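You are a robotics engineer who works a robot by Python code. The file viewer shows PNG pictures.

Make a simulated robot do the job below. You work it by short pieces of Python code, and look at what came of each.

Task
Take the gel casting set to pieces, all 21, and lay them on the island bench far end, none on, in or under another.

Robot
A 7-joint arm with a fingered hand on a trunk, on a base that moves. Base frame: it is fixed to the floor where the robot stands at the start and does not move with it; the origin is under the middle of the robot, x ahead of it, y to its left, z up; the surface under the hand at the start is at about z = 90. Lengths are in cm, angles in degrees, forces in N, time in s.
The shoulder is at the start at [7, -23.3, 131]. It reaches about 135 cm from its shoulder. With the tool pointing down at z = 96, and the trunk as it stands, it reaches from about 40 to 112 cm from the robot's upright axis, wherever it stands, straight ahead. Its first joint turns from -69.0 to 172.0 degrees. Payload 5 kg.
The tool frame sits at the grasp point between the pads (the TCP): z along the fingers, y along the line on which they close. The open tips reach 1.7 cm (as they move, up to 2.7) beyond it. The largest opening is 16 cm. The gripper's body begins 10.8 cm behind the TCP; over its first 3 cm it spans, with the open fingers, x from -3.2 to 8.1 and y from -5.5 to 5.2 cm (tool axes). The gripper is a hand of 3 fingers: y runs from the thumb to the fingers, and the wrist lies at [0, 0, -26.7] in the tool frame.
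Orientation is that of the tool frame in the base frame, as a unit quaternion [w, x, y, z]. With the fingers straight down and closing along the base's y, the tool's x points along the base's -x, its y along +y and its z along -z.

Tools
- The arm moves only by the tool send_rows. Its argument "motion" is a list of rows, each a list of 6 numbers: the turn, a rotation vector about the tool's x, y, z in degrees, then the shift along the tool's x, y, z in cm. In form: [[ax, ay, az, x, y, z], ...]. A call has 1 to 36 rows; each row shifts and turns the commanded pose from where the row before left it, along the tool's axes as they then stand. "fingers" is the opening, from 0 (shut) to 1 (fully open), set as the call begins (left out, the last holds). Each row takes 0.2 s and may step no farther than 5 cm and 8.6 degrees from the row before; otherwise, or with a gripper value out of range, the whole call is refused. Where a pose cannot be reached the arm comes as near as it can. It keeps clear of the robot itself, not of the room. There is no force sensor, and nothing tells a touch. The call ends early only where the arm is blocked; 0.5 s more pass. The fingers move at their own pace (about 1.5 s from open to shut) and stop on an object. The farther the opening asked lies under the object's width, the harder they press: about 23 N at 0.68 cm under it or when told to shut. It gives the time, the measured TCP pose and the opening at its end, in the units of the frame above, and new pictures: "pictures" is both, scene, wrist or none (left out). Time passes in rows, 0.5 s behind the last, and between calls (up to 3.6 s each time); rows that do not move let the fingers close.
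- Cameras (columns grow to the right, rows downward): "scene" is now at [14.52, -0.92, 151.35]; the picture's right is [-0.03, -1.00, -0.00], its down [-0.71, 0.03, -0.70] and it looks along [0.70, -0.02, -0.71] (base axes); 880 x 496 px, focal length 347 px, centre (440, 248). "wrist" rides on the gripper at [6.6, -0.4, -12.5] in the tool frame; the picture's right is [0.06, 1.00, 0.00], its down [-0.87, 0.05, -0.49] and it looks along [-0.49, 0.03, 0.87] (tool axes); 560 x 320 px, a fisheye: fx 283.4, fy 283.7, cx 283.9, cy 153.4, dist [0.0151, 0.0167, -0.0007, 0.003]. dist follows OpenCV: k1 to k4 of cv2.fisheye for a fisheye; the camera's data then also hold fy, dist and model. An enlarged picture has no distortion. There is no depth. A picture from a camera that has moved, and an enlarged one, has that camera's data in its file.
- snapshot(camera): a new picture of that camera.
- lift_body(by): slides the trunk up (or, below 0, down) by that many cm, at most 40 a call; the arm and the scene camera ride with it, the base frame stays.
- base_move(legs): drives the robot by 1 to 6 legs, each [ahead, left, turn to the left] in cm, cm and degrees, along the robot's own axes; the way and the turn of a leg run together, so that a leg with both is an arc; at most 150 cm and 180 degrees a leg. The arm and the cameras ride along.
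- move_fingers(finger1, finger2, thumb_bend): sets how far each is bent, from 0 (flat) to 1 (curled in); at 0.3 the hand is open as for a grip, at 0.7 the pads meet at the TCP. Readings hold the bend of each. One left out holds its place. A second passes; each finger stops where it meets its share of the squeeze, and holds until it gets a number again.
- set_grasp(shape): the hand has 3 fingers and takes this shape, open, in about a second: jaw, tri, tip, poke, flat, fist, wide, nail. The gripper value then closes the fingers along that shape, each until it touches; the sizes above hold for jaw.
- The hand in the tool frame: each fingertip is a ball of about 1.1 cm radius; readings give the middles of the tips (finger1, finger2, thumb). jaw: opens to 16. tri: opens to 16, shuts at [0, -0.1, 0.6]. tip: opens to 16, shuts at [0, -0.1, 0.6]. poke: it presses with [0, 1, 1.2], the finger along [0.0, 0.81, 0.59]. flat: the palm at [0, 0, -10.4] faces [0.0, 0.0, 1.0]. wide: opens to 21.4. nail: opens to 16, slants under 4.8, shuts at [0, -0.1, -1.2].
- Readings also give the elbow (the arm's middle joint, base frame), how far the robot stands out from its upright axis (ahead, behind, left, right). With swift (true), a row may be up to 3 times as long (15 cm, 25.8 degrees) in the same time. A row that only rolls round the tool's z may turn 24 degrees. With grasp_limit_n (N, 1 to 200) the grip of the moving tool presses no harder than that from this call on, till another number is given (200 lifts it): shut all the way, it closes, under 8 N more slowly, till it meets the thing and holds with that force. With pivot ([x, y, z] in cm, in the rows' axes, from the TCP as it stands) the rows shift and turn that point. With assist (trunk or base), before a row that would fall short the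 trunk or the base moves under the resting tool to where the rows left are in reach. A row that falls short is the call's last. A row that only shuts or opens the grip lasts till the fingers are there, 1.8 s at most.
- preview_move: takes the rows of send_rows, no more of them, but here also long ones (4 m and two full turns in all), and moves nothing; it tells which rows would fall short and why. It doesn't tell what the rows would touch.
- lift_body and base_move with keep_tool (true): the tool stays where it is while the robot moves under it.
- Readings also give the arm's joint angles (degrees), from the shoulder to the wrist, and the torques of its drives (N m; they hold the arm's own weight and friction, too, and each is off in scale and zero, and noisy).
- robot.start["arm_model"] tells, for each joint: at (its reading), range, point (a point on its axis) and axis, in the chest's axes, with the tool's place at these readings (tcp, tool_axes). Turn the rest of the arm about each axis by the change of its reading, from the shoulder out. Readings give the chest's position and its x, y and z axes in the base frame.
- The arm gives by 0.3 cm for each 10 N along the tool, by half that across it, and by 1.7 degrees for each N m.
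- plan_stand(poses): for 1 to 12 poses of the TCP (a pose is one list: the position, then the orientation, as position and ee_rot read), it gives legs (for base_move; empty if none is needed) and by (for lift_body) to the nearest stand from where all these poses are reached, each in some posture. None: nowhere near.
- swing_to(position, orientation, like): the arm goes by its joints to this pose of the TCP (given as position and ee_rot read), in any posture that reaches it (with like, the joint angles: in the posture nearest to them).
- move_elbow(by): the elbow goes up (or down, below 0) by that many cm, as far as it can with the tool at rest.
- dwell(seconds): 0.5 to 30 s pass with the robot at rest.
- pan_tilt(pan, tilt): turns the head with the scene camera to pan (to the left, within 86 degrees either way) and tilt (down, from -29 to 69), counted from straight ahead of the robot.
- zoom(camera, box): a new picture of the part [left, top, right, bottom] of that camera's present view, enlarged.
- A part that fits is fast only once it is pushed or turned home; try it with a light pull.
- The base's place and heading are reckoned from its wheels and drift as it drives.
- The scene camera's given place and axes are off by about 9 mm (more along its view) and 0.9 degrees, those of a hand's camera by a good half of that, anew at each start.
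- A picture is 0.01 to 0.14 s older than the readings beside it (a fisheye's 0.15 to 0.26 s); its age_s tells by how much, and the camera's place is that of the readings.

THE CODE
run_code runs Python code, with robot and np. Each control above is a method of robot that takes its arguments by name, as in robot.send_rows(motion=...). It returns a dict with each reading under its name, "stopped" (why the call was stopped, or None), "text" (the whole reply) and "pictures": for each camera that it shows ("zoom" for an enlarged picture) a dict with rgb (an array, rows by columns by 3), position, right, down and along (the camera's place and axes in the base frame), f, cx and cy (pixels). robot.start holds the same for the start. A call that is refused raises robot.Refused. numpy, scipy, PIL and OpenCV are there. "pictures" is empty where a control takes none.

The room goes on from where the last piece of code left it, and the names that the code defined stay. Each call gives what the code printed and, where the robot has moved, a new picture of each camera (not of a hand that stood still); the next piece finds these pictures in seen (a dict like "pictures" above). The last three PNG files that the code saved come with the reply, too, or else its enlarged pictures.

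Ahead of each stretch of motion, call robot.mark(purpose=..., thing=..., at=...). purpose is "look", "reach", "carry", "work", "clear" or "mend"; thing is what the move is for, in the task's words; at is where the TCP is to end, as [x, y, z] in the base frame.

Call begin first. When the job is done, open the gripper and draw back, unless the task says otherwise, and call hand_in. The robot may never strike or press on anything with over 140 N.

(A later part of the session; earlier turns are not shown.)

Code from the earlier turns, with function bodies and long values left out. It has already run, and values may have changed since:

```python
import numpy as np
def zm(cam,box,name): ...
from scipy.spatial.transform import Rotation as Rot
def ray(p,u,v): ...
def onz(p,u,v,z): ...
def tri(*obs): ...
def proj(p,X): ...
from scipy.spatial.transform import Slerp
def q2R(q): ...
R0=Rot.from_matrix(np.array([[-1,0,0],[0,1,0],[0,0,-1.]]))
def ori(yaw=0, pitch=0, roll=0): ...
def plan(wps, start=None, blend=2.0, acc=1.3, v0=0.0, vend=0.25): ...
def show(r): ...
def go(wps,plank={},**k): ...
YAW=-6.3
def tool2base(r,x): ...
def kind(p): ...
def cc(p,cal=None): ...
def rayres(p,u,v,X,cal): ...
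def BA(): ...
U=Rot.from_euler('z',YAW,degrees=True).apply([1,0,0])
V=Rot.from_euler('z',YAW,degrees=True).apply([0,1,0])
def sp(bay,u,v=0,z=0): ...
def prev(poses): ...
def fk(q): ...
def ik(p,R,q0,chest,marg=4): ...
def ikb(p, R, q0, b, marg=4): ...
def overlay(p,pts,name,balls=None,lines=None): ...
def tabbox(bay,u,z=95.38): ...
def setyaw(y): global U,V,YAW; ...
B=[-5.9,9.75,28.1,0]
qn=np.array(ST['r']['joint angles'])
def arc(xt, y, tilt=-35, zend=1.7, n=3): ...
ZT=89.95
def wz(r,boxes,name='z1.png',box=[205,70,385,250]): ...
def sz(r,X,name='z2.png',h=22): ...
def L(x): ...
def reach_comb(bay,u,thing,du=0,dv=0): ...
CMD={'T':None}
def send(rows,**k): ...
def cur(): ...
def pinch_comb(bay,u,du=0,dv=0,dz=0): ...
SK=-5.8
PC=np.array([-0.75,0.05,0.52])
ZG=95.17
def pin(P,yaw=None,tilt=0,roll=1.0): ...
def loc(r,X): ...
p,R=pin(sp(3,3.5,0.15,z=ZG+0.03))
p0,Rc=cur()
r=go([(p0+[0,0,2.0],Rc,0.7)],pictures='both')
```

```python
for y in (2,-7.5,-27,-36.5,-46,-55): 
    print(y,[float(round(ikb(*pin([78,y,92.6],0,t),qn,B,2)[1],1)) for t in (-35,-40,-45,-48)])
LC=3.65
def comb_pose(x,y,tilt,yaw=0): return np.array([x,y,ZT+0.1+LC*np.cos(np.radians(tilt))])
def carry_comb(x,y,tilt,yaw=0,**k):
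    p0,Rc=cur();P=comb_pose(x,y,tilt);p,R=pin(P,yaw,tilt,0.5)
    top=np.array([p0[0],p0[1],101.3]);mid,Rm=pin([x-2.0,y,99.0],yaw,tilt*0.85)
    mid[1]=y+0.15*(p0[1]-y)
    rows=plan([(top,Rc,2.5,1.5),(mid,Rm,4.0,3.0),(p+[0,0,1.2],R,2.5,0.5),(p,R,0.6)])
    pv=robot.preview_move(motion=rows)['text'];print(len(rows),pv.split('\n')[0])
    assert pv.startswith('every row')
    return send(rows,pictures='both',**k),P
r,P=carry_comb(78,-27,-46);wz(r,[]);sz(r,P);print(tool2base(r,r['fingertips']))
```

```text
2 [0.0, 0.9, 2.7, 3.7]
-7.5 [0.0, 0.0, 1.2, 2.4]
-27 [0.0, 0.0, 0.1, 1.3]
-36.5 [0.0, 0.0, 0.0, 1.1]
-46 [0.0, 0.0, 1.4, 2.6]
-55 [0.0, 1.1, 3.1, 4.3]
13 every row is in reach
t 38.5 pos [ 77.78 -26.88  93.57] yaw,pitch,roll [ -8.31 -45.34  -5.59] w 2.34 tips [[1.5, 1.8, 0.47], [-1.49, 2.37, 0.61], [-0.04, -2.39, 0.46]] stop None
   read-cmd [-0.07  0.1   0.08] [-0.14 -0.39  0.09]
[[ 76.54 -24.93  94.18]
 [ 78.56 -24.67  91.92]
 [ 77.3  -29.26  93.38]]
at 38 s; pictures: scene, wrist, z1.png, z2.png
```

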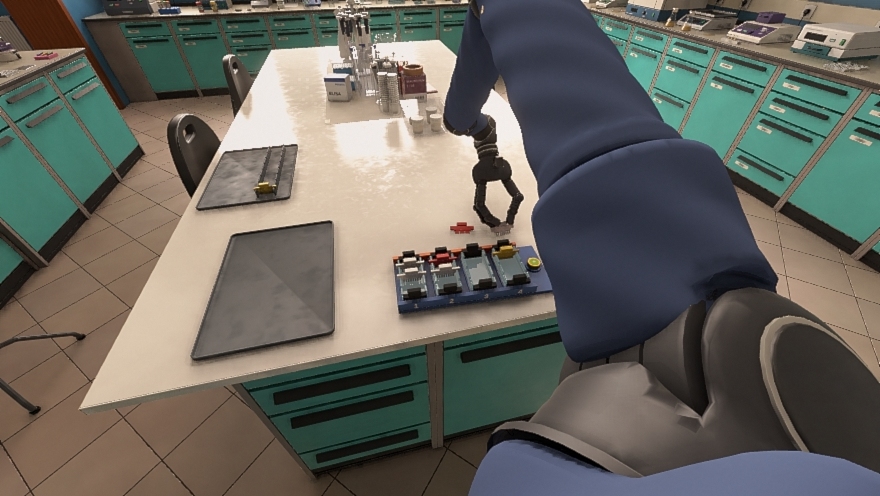

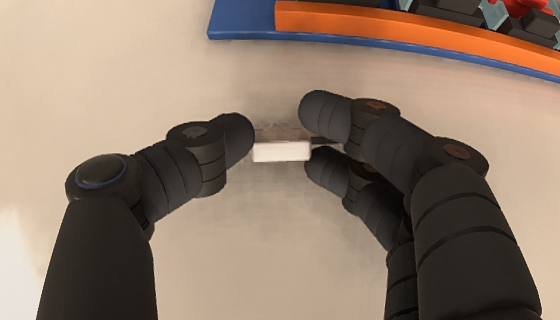

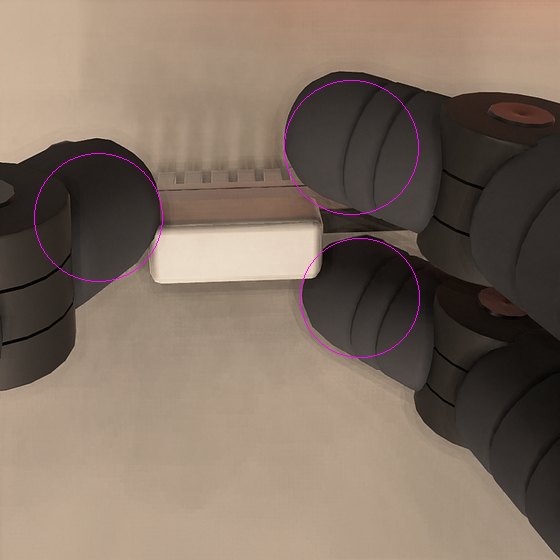

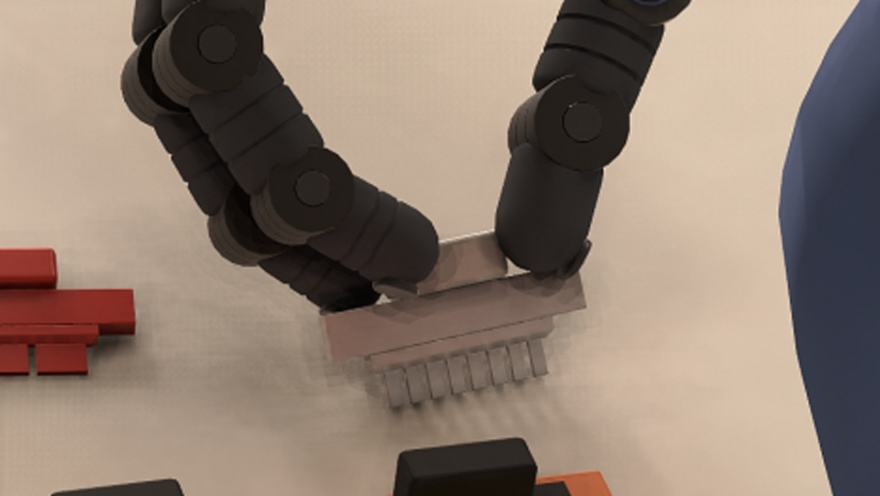

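```python
def release_comb(thing):
    p0,Rc=cur();b=Rc.apply([0,0,-1.])
    robot.mark(purpose='clear',thing=thing,at=L(p0+b*1.5))
    return send([[0]*6,[0,0,0,0,0,-0.3],[0,0,0,0,0,-0.5],[0,0,0,0,0,-0.7]],fingers=3.8/16)
def reach_comb(bay,u,thing,du=0,dv=0.1):
    p0,Rc=cur();p,R=pin(sp(bay,u+du,dv,z=ZG))
    robot.mark(purpose='reach',thing=thing,at=L(p))
    up=np.array([p0[0]-0.5,p0[1]+0.1*(p[1]-p0[1]),99.8]);Rm=Slerp([0,1],Rot.concatenate([Rc,R]))(0.3)
    r=go([(up,Rm,3.5,3.0),(p+[0,0,4.8],R,4.0,2.3),(p+[0,0,1.3],R,2.0,0),(p,R,0.7)],fingers=3.8/16,pictures='both')
    wz(r,[tabbox(bay,u),tabbox(bay,6.2)]);sz(r,sp(bay,u,z=95));print(loc(r,sp(bay,u)));return r
release_comb('white comb from tray 3')
r=reach_comb(4,3.5,'yellow comb in tray 4')
```

```text
t 41.1 pos [ 79.04 -27.09  94.77] yaw,pitch,roll [ -8.47 -45.44  -5.67] w 3.74 tips [[1.49, 2.85, 0.6], [-1.5, 2.95, 0.65], [-0.02, -3.13, 0.47]] stop None
   read-cmd [ 0.11 -0.1   0.24] [-0.18 -0.28 -0.01]
t 44.3 pos [ 63.94 -22.69  95.94] yaw,pitch,roll [-11.82  -0.13   1.25] w 3.78 tips [[1.49, 2.85, 0.6], [-1.49, 2.89, 0.52], [-0.02, -3.13, 0.47]] stop None
   read-cmd [-0.14 -0.13  0.25] [ 0.26 -0.02 -0.22]
[[-2.06  2.98 95.41]
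 [ 0.91  2.7  95.48]
 [-1.19 -3.13 95.4 ]]
at 44 s; pictures: scene, wrist, z1.png, z2.png
```

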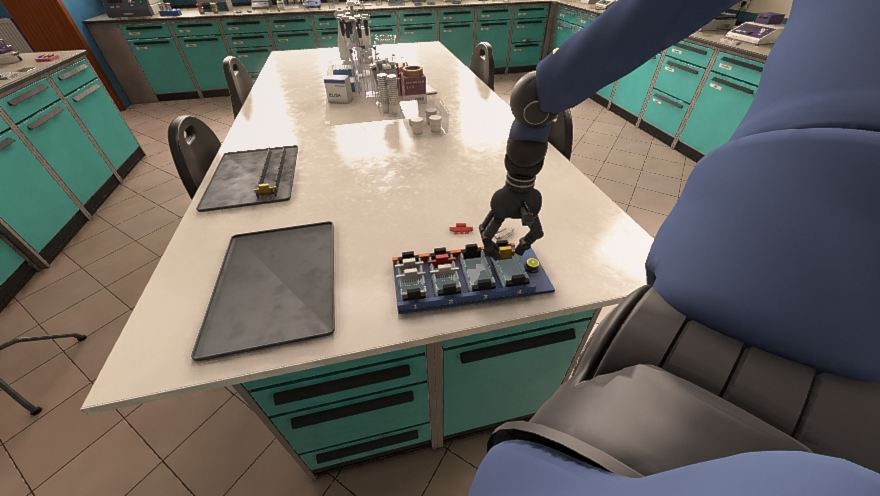

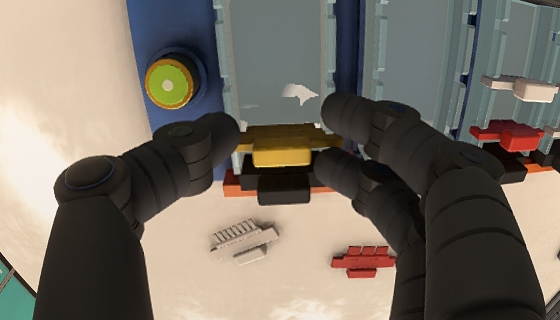

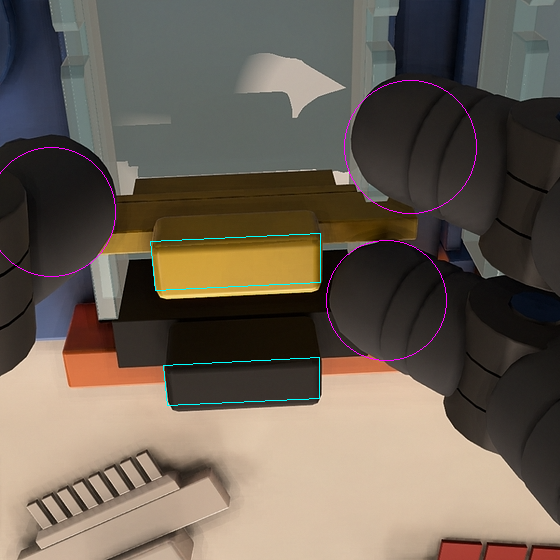

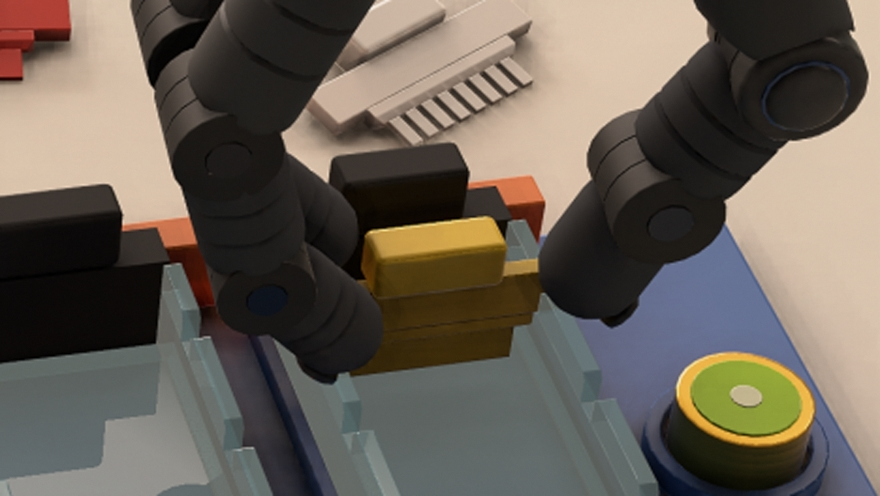

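```python
def pinch_lift(bay,u,thing,dest,du=0,dv=0.15,dz=0):
    p,R=pin(sp(bay,u+du,dv,z=ZG+dz))
    r=send(plan([(p,R,0.6)])+[[0]*6],fingers=1.9/16,grasp_limit_n=12);print(loc(r,sp(bay,u)))
    robot.mark(purpose='carry',thing=thing,at=L(pin(comb_pose(*dest),0,dest[2])[0]))
    r=go([(p+[0,0,2.0],R,0.8)],pictures='both')
    wz(r,[tabbox(bay,u),tabbox(bay,6.2)]);sz(r,sp(bay,u,z=95));return r
r=pinch_lift(4,3.5,'yellow comb from tray 4',(76.5,-47,-45),du=0.12,dv=0.17)
```

```text
t 45.2 pos [ 64.15 -22.56  95.92] yaw,pitch,roll [-11.7   -0.14   1.37] w 2.58 tips [[1.46, 2.13, 0.45], [-1.46, 2.49, 0.61], [-0.01, -2.25, 0.56]] stop None
   read-cmd [-0.06 -0.06  0.23] [ 0.37 -0.04 -0.11]
[[-1.91  2.4  95.52]
 [ 1.03  2.46 95.37]
 [-0.9  -2.1  95.31]]
t 46.5 pos [ 64.06 -22.49  97.68] yaw,pitch,roll [-11.7   -0.32   0.89] w 2.32 tips [[1.48, 1.9, 0.51], [-1.49, 2.41, 0.67], [-0.01, -2.25, 0.56]] stop None
   read-cmd [-0.15  0.01 -0.01] [-0.06  0.24 -0.1 ]
at 46 s; pictures: scene, wrist, z1.png, z2.png
```

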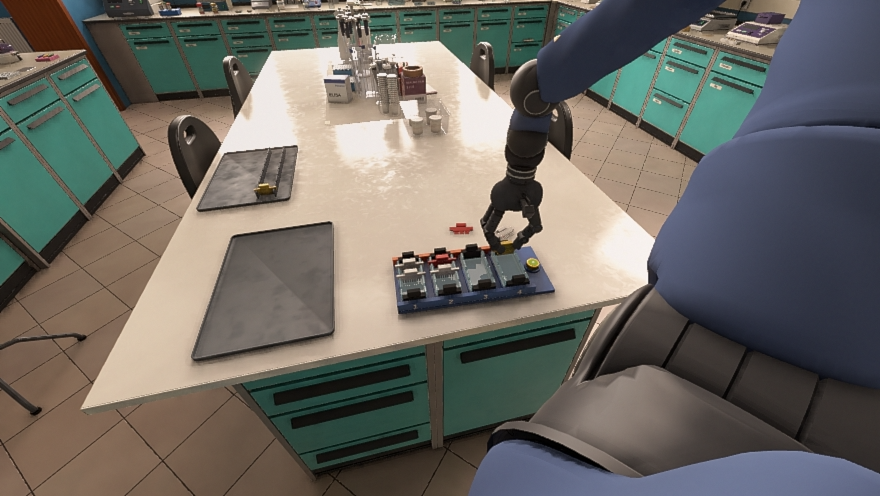

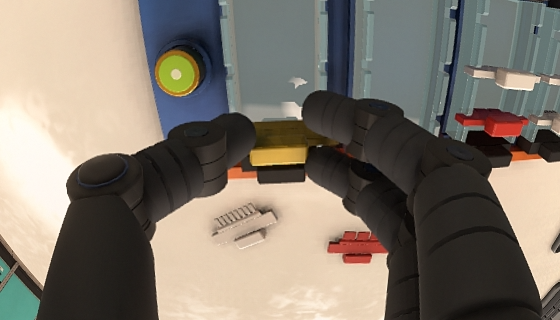

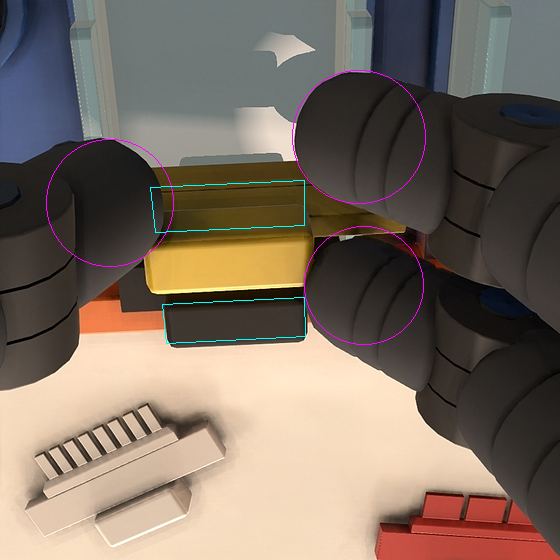

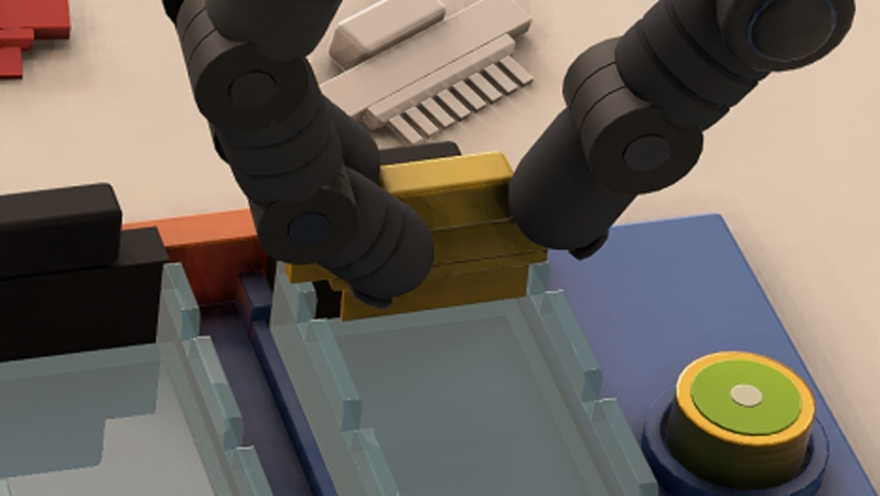

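```python
def carry_comb(x,y,tilt,yaw=0,extra=0,**k):
    p0,Rc=cur();P=comb_pose(x,y,tilt+extra);p,R=pin(P,yaw,tilt,0.5)
    top=np.array([p0[0],p0[1],101.3]);mid,Rm=pin([x-1.5,y,99.0],yaw,tilt*0.85)
    mid[1]=y+0.12*(p0[1]-y)
    rows=plan([(top,Rc,2.5,1.5),(mid,Rm,4.3,3.0),(p+[0,0,1.2],R,2.5,0.5),(p,R,0.6)])
    pv=robot.preview_move(motion=rows)['text'];print(len(rows),pv.split('\n')[0])
    assert pv.startswith('every row')
    return send(rows,pictures='both',**k),P
robot.mark(purpose='carry',thing='yellow comb from tray 4',at=L(pin(comb_pose(75,-56,-48),-6,-40)[0]))
r,P=carry_comb(75,-56,-40,yaw=-6,extra=-8);wz(r,[]);print(tool2base(r,r['fingertips']))
```

```text
16 every row is in reach
t 50.3 pos [ 74.56 -55.95  93.31] yaw,pitch,roll [-13.5  -39.95  -4.19] w 2.02 tips [[1.52, 2.02, 0.56], [-1.51, 1.95, 0.59], [0.07, -2.21, 0.31]] stop None
   read-cmd [-0.2   0.   -0.06] [ 0.15  0.11 -0.05]
[[ 73.45 -53.65  93.74]
 [ 75.67 -54.26  91.78]
 [ 73.9  -58.08  93.24]]
at 50 s; pictures: scene, wrist, z1.png
```

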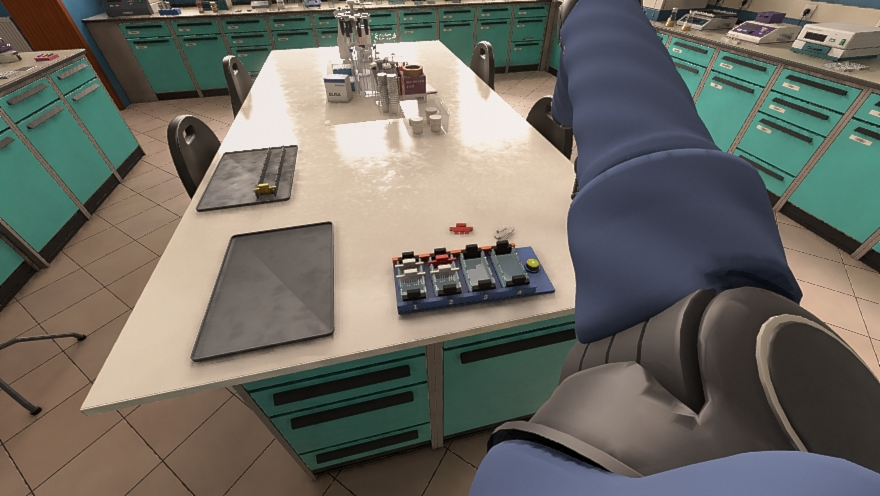

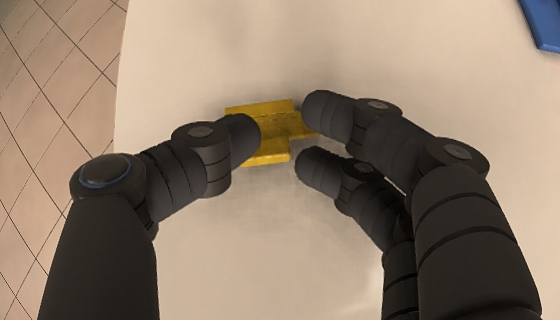

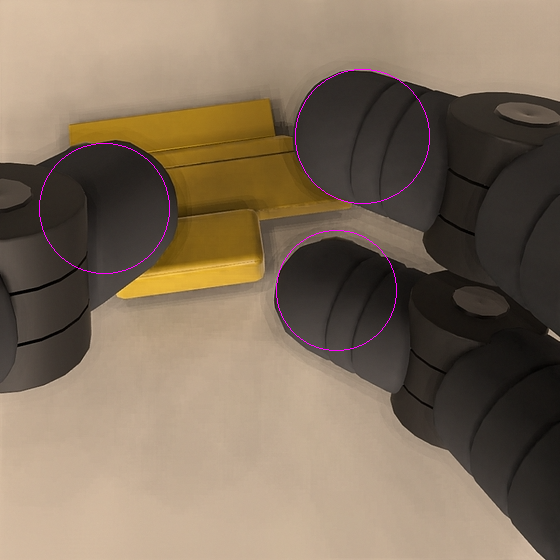

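```python
def reach_comb(bay,u,thing,du=0.08,dv=0.15,back=0):
    p0,Rc=cur();p,R=pin(sp(bay,u+du,dv,z=ZG))
    robot.mark(purpose='reach',thing=thing,at=L(p))
    w=[]
    if back: p0=p0+Rc.apply([0,0,-back]);w=[(p0,Rc,1.2,0.7)]
    up=np.array([p0[0]-0.5,p0[1]+0.1*(p[1]-p0[1]),99.8]);Rm=Slerp([0,1],Rot.concatenate([Rc,R]))(0.25)
    r=go(w+[(up,Rm,3.5,3.0),(p+[0,0,4.8],R,4.3,2.3),(p+[0,0,1.3],R,2.0,0),(p,R,0.7)],fingers=3.8/16,pictures='both')
    wz(r,[tabbox(bay,u),tabbox(bay,6.2)]);sz(r,sp(bay,u,z=95));print(loc(r,sp(bay,u)));return r
r=reach_comb(2,0,'white comb in tray 2',back=1.8)
```

```text
t 54.9 pos [62.13 -5.98 95.89] yaw,pitch,roll [-11.59  -0.     1.15] w 3.83 tips [[1.43, 2.89, 0.77], [-1.47, 2.87, 0.63], [0.0, -3.17, 0.47]] stop None
   read-cmd [-0.19  0.11  0.2 ] [ 0.13 -0.13  0.01]
[[-2.    3.29 95.18]
 [ 0.89  2.97 95.32]
 [-1.19 -2.89 95.36]]
at 55 s; pictures: scene, wrist, z1.png, z2.png
```

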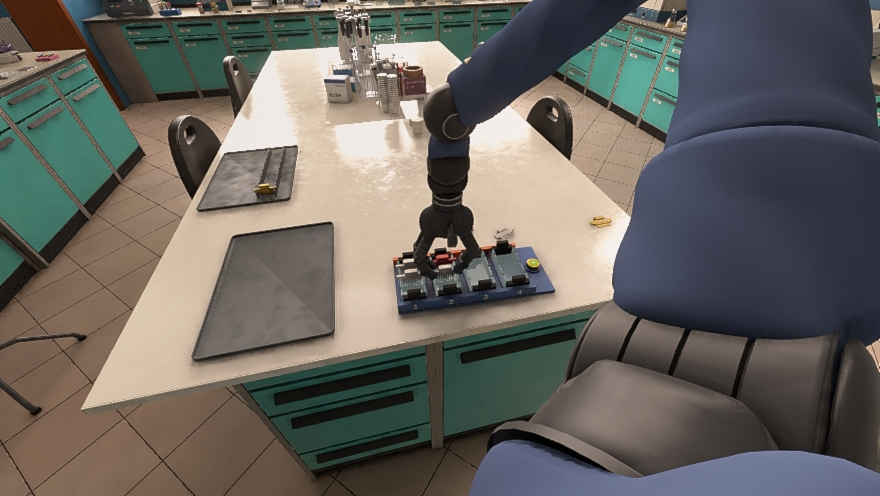

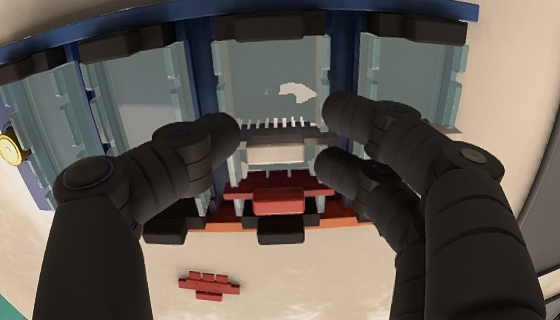

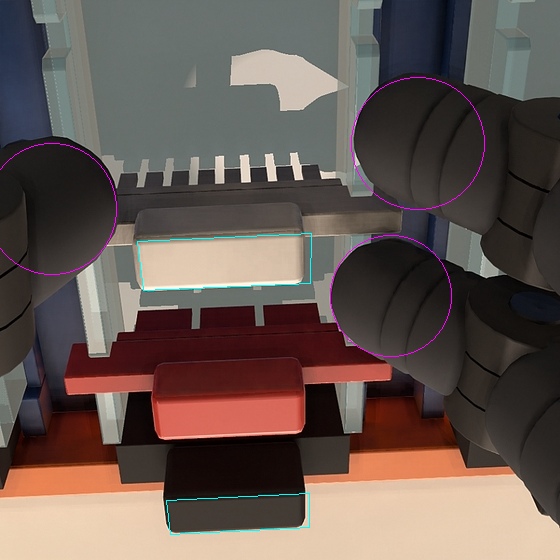

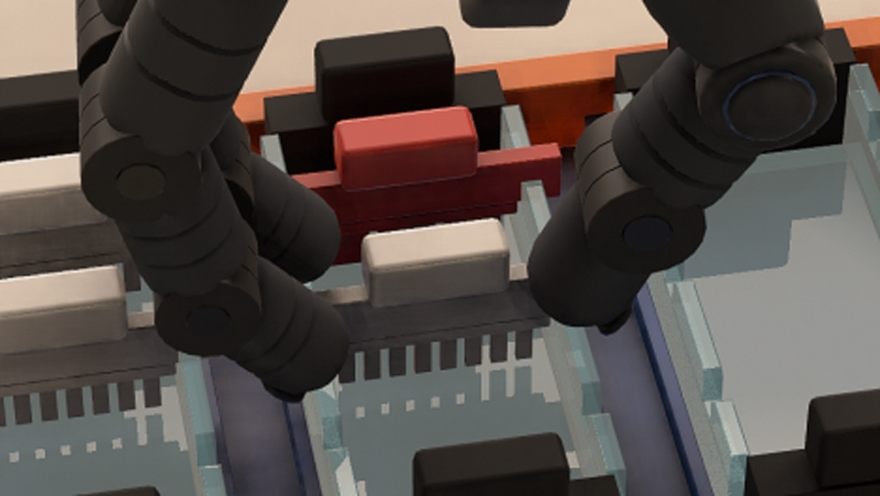

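```python
r=pinch_lift(2,0,'white comb from tray 2',(77,-37.5,-45),du=0.12,dv=-0.08)
```

```text
t 56.5 pos [62.28 -6.44 95.67] yaw,pitch,roll [-11.59   0.12   1.05] w 2.3 tips [[1.53, 1.21, 0.37], [-1.5, 2.55, 0.76], [-0.02, -2.15, 0.44]] stop None
   read-cmd [-0.05 -0.12 -0.02] [ 0.01 -0.23  0.01]
[[-2.07  1.18 95.32]
 [ 1.08  2.21 94.96]
 [-0.87 -2.32 95.19]]
t 57.5 pos [62.22 -6.38 97.68] yaw,pitch,roll [-11.48   0.12   1.05] w 2.4 tips [[1.55, 1.58, 0.52], [-1.54, 2.54, 0.65], [0.02, -2.37, 0.4]] stop None
   read-cmd [-0.11 -0.06 -0.01] [ 0.01 -0.23  0.12]
at 58 s; pictures: scene, wrist, z1.png, z2.png
```

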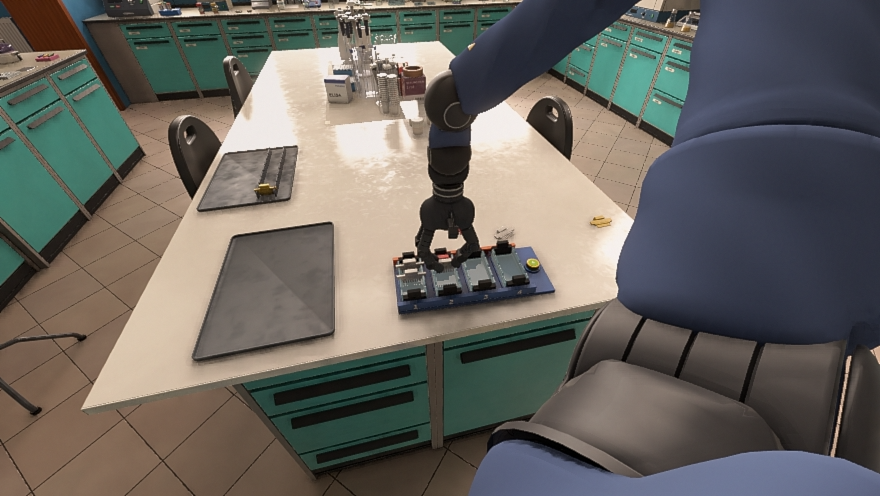

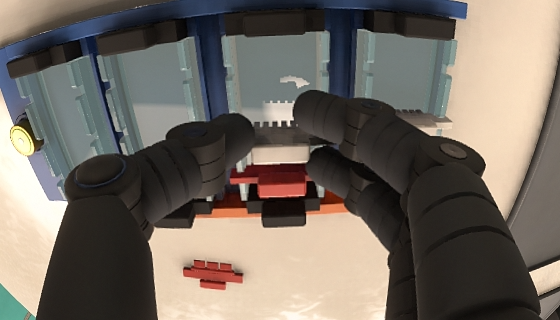

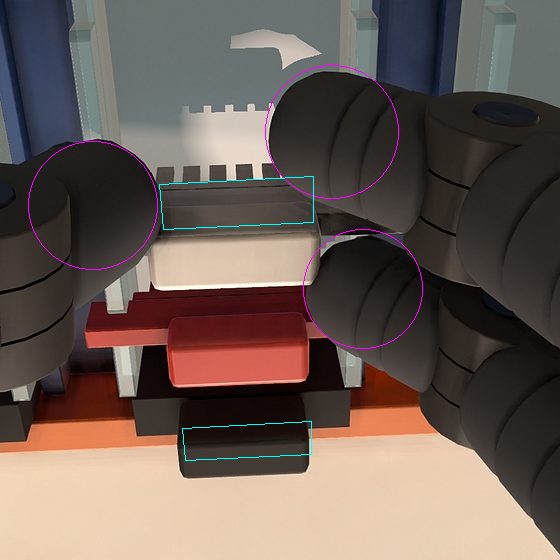

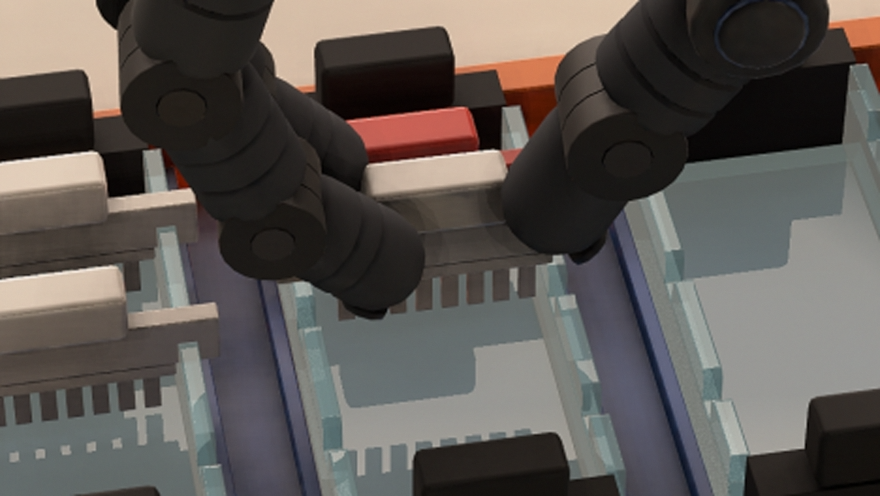

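```python
robot.mark(purpose='carry',thing='white comb from tray 2',at=L(pin(comb_pose(77,-37,-48),-6,-45)[0]))
r,P=carry_comb(77,-37,-45,yaw=-6,extra=-3);wz(r,[]);print(tool2base(r,r['fingertips']))
```

```text
15 every row is in reach
t 61.0 pos [ 76.82 -36.98  93.46] yaw,pitch,roll [-14.43 -44.76  -5.47] w 2.15 tips [[1.54, 1.75, 0.55], [-1.51, 2.41, 0.73], [0.0, -2.46, 0.52]] stop None
   read-cmd [-0.02 -0.02  0.07] [-0.13  0.03 -0.11]
[[ 75.69 -34.95  94.04]
 [ 77.79 -34.82  91.72]
 [ 76.   -39.35  93.26]]
at 61 s; pictures: scene, wrist, z1.png
```

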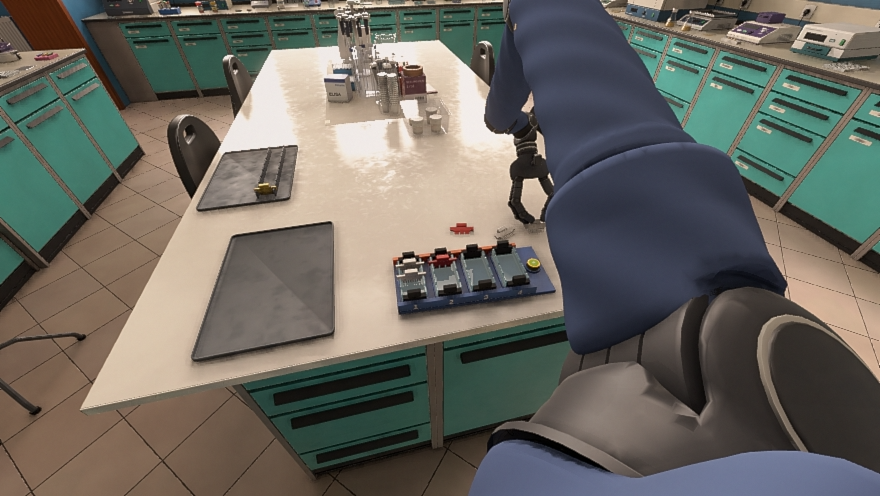

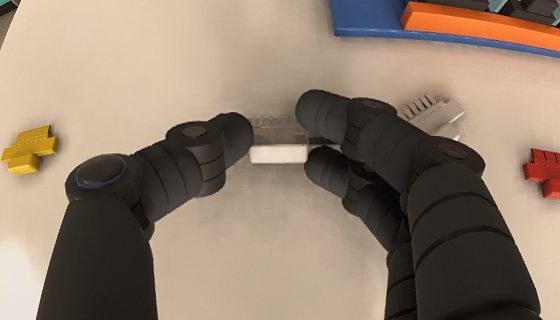

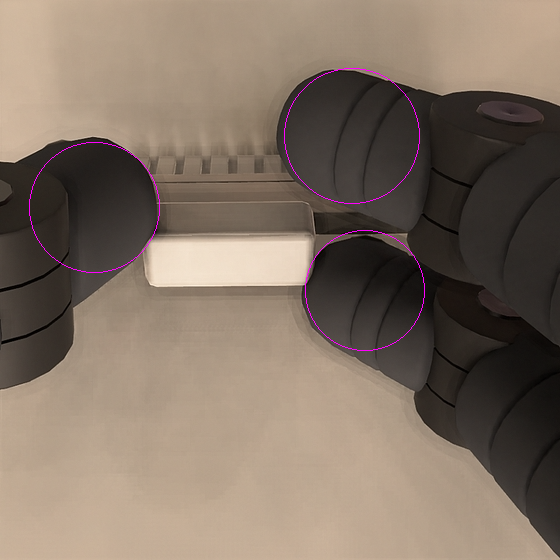

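```python
release_comb('white comb from tray 2')
r=reach_comb(2,3.5,'red comb in tray 2',du=0.14,dv=0.0)
```

```text
t 63.1 pos [ 77.82 -37.03  94.22] yaw,pitch,roll [-14.41 -44.65  -5.45] w 3.61 tips [[1.53, 2.9, 0.59], [-1.52, 2.97, 0.75], [-0.01, -3.07, 0.51]] stop None
   read-cmd [-0.07  0.06 -0.23] [-0.14 -0.07 -0.11]
t 66.6 pos [65.66 -6.62 95.7 ] yaw,pitch,roll [-11.48  -0.19   0.79] w 3.62 tips [[1.53, 2.9, 0.59], [-1.52, 2.97, 0.75], [-0.01, -3.07, 0.51]] stop None
   read-cmd [-0.18 -0.02  0.01] [-0.19  0.13  0.12]
[[-2.03  3.02 95.16]
 [ 1.01  2.79 94.99]
 [-1.09 -3.07 95.15]]
at 67 s; pictures: scene, wrist, z1.png, z2.png
```

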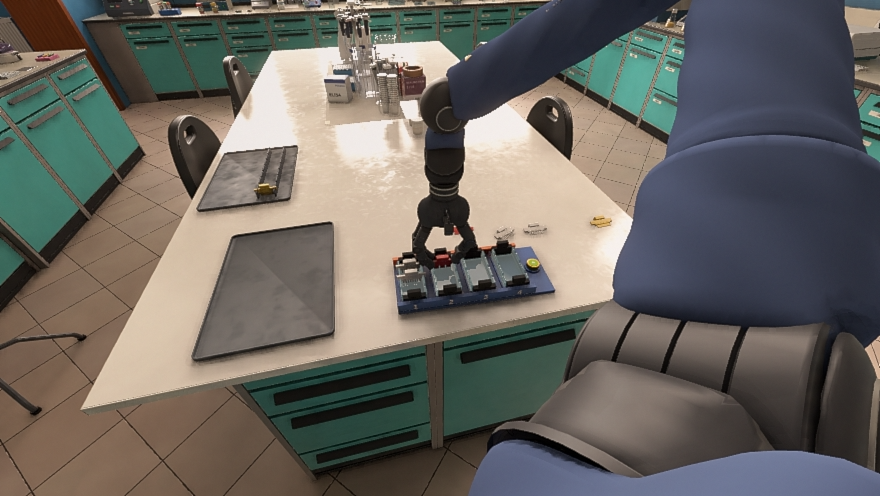

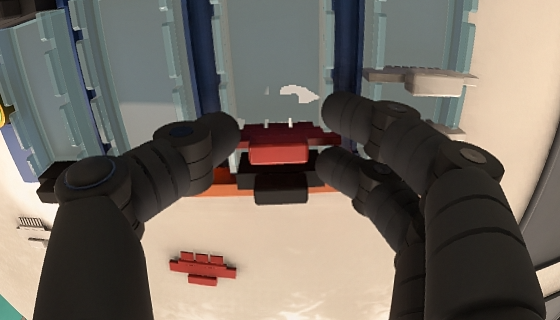

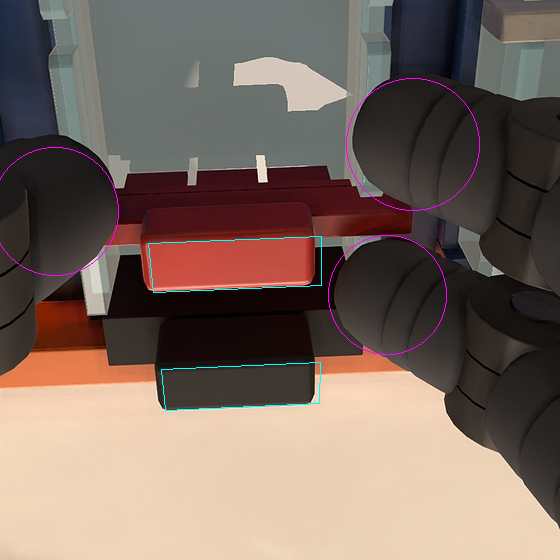

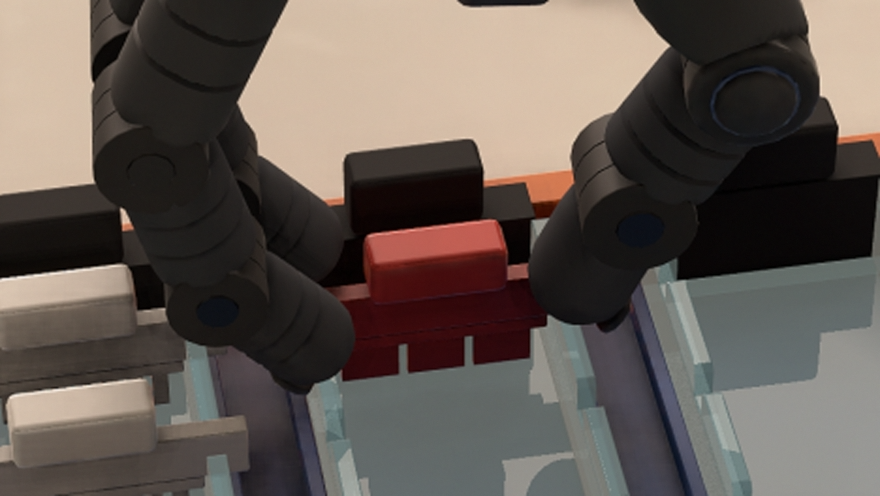

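```python
r=pinch_lift(2,3.5,'red comb from tray 2',(76,-46.5,-44),du=0.2,dv=-0.06)
```

```text
t 67.9 pos [65.77 -6.82 95.8 ] yaw,pitch,roll [-11.36  -0.08   0.8 ] w 2.52 tips [[1.55, 1.63, 0.37], [-1.45, 2.37, 0.57], [0.01, -2.5, 0.44]] stop None
   read-cmd [-0.13 -0.16  0.11] [-0.2   0.02  0.24]
[[-2.05  1.56 95.45]
 [ 1.01  2.01 95.26]
 [-0.91 -2.69 95.33]]
t 69.0 pos [65.76 -6.67 97.66] yaw,pitch,roll [-11.48  -0.21   0.9 ] w 2.3 tips [[1.49, 1.9, 0.36], [-1.54, 2.45, 0.76], [-0.06, -2.33, 0.53]] stop None
   read-cmd [-0.14 -0.01 -0.03] [-0.07  0.12  0.12]
at 69 s; pictures: scene, wrist, z1.png, z2.png
```

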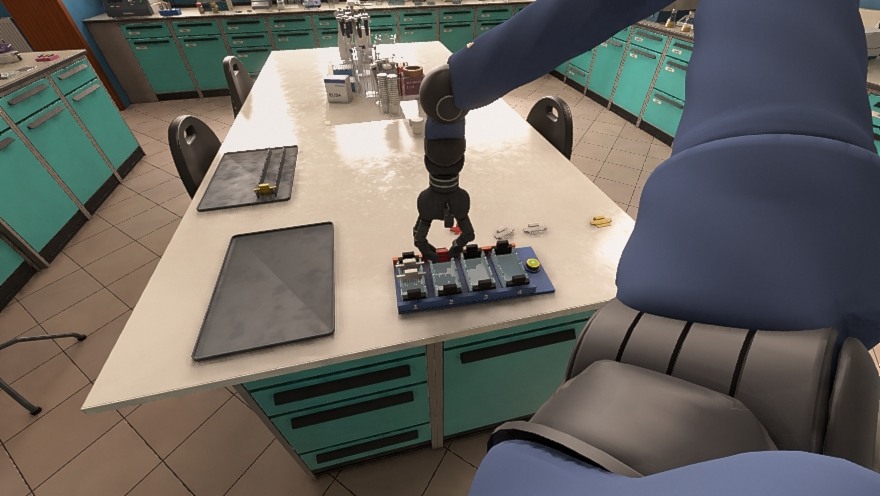

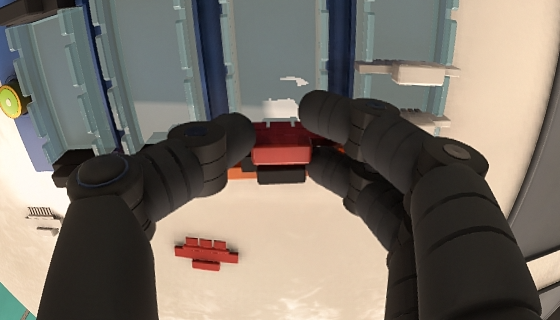

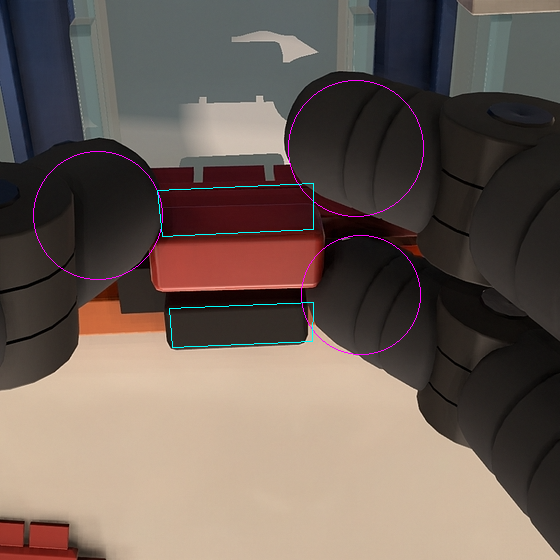

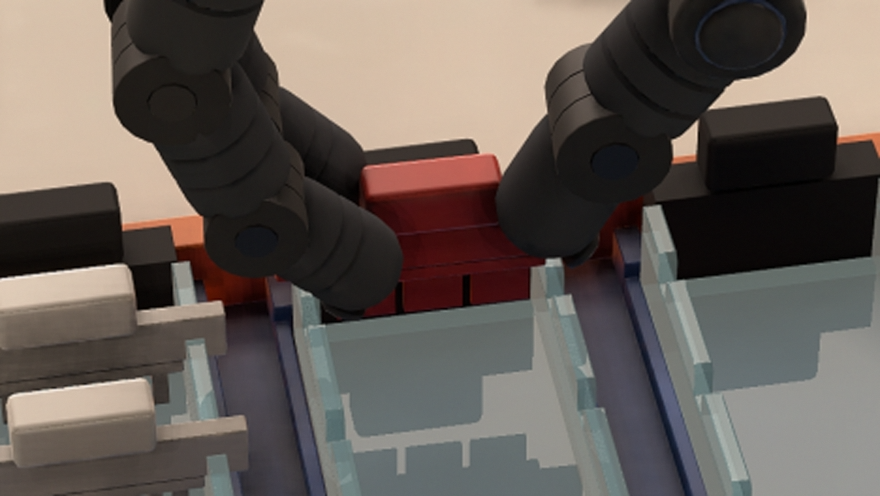

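```python
sc=cc(r['pictures']['scene']);print(onz(sc,535,229,90.3),onz(sc,600,221,90.3),onz(sc,504,233,90.3))
robot.mark(purpose='carry',thing='red comb from tray 2',at=L(pin(comb_pose(76,-46.7,-48),-6,-43)[0]))
r,P=carry_comb(76,-46.7,-43,yaw=-6,extra=-5);wz(r,[]);print(tool2base(r,r['fingertips']))
```

```text
[ 75.34 -36.92  90.3 ] [ 73.5 -57.2  90.3] [ 76.11 -27.57  90.3 ]
17 every row is in reach
t 73.0 pos [ 75.66 -46.64  93.52] yaw,pitch,roll [-13.83 -42.6   -4.8 ] w 2.37 tips [[1.49, 1.9, 0.36], [-1.54, 2.38, 0.64], [-0.06, -2.33, 0.53]] stop None
   read-cmd [-0.15  0.02  0.13] [ 0.02 -0.19  0.02]
[[ 74.7  -44.48  94.15]
 [ 76.76 -44.52  91.86]
 [ 74.92 -48.89  93.23]]
at 73 s; pictures: scene, wrist, z1.png
```

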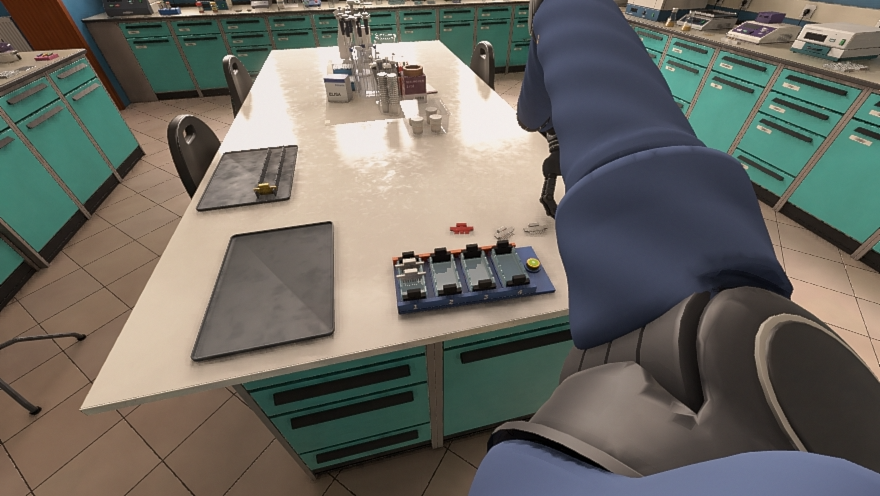

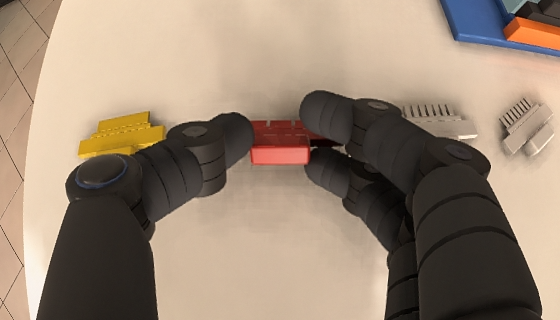

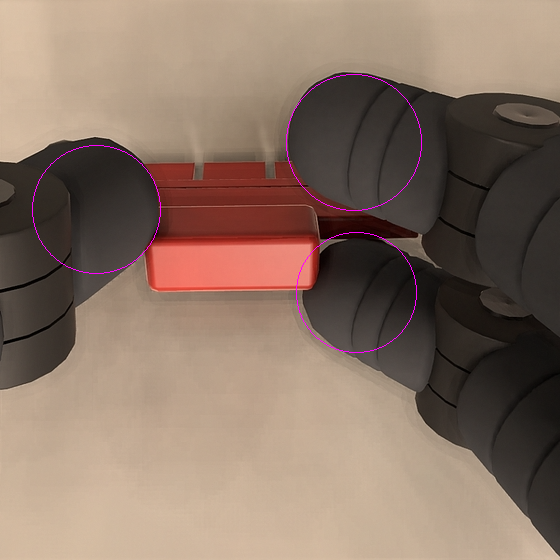

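```python
release_comb('red comb from tray 2')
r=reach_comb(1,0,'near white comb in tray 1',du=0.18,dv=-0.12)
```

```text
t 75.2 pos [ 76.7  -46.88  94.65] yaw,pitch,roll [-13.79 -42.85  -4.94] w 3.85 tips [[1.49, 2.94, 0.52], [-1.54, 2.95, 0.62], [0.01, -3.06, 0.43]] stop None
   read-cmd [-0.12 -0.1   0.17] [-0.02  0.07  0.16]
t 79.4 pos [63.02  1.8  95.7 ] yaw,pitch,roll [-11.7   -0.21   0.9 ] w 3.83 tips [[1.49, 2.94, 0.52], [-1.54, 2.95, 0.62], [0.01, -3.06, 0.43]] stop None
   read-cmd [-0.18  0.13  0.01] [-0.07  0.12 -0.11]
[[-1.95  3.09 95.23]
 [ 1.07  2.79 95.12]
 [-1.09 -3.03 95.22]]
at 79 s; pictures: scene, wrist, z1.png, z2.png
```

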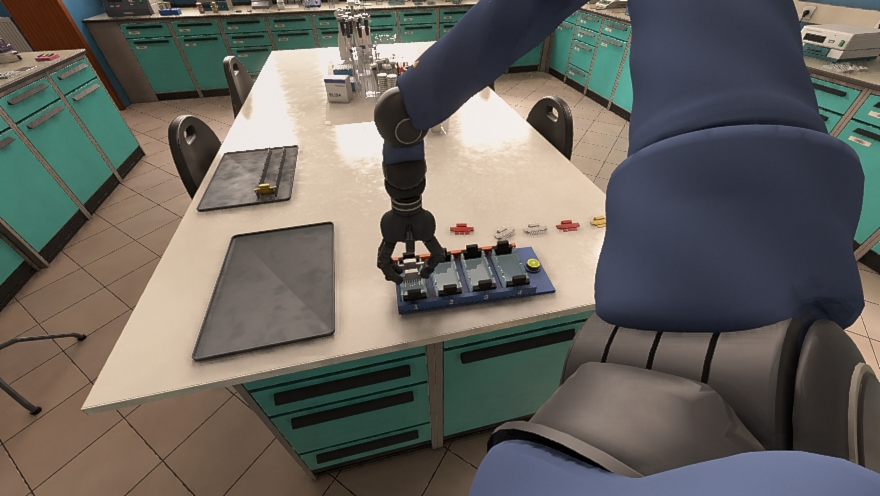

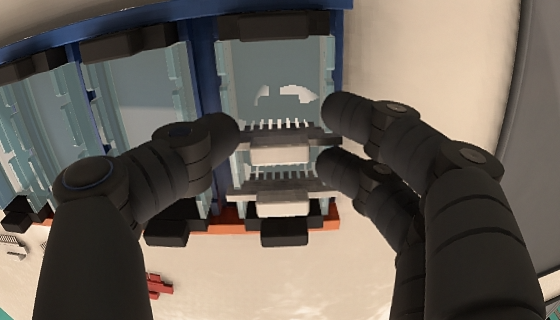

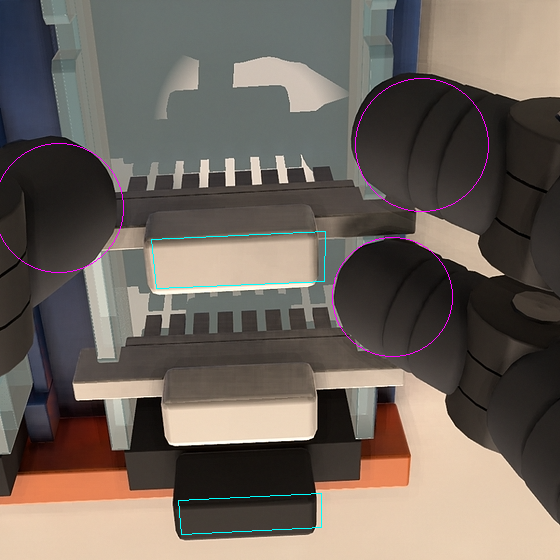

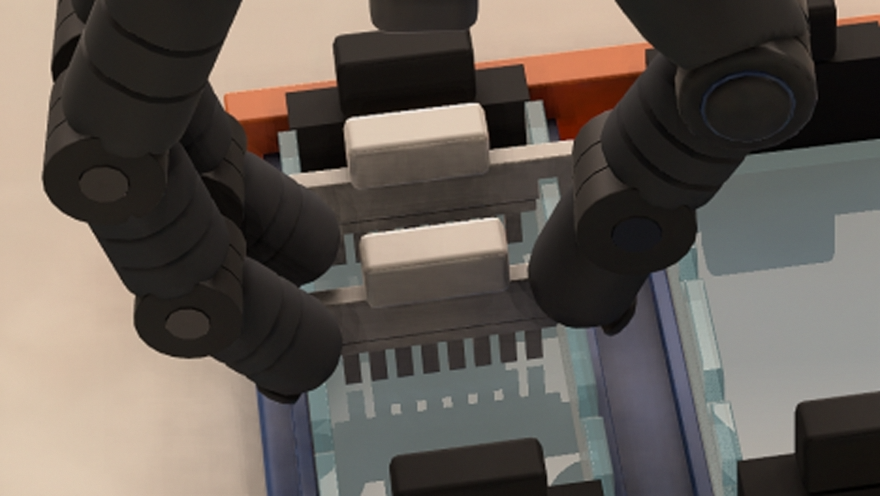

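```python
r=pinch_lift(1,0,'near white comb from tray 1',(78,-7.3,-42),du=0.25,dv=-0.14)
```

```text
t 80.9 pos [63.08  1.58 95.66] yaw,pitch,roll [-11.7   -0.21   0.9 ] w 2.64 tips [[1.49, 1.81, 0.47], [-1.48, 2.55, 0.62], [0.05, -2.24, 0.34]] stop None
   read-cmd [-0.19 -0.07 -0.03] [-0.07  0.12 -0.11]
[[-1.98  1.75 95.22]
 [ 1.05  2.19 95.07]
 [-0.97 -2.42 95.29]]
t 82.0 pos [63.18  1.71 97.65] yaw,pitch,roll [-11.7   -0.21   0.9 ] w 2.05 tips [[1.5, 1.29, 0.51], [-1.5, 2.55, 0.66], [0.01, -2.15, 0.48]] stop None
   read-cmd [-0.09  0.06 -0.04] [-0.07  0.12 -0.11]
at 82 s; pictures: scene, wrist, z1.png, z2.png
```

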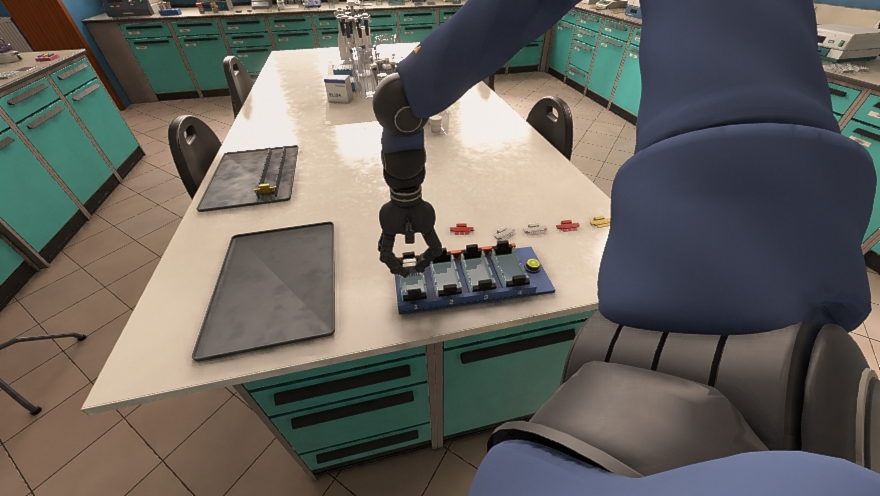

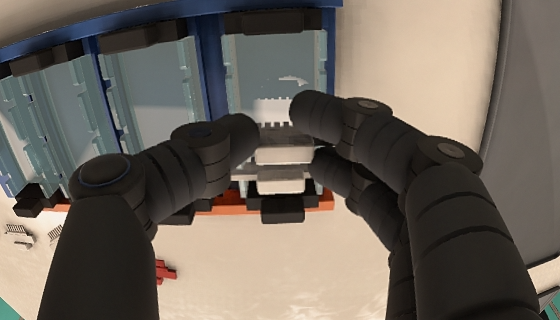

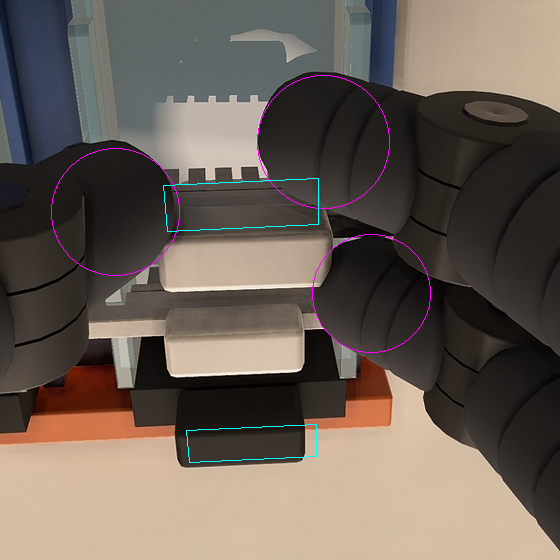

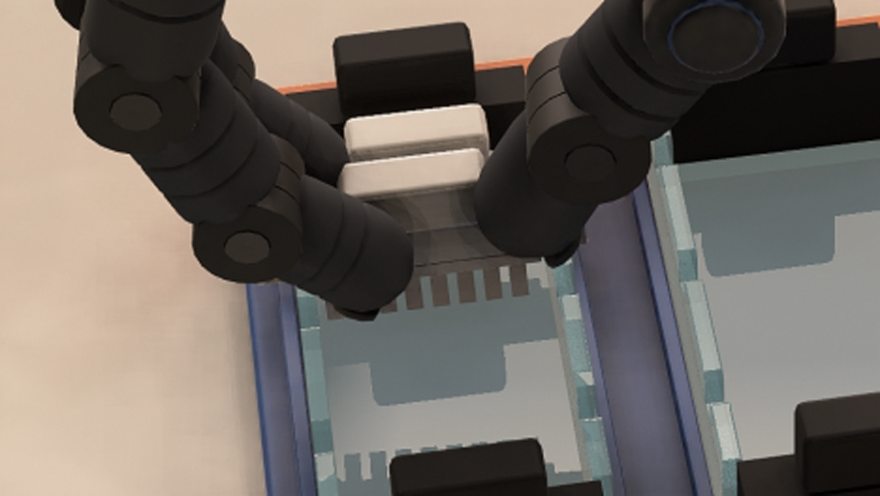

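```python
robot.mark(purpose='carry',thing='near white comb from tray 1',at=L(pin(comb_pose(78.5,-7.3,-44),0,-41)[0]))
r,P=carry_comb(78.5,-7.3,-41,yaw=0,extra=-3);wz(r,[]);sz(r,P);print(tool2base(r,r['fingertips']))
```

```text
13 every row is in reach
t 85.1 pos [78.44 -7.27 93.5 ] yaw,pitch,roll [ -7.54 -40.67  -4.51] w 2.11 tips [[1.53, 1.55, 0.47], [-1.42, 2.52, 0.69], [0.04, -2.19, 0.56]] stop None
   read-cmd [ 0.17  0.01 -0.06] [-0.01 -0.12  0.12]
[[77.11 -5.57 94.05]
 [79.26 -4.9  91.9 ]
 [77.87 -9.44 93.23]]
at 85 s; pictures: scene, wrist, z1.png, z2.png
```

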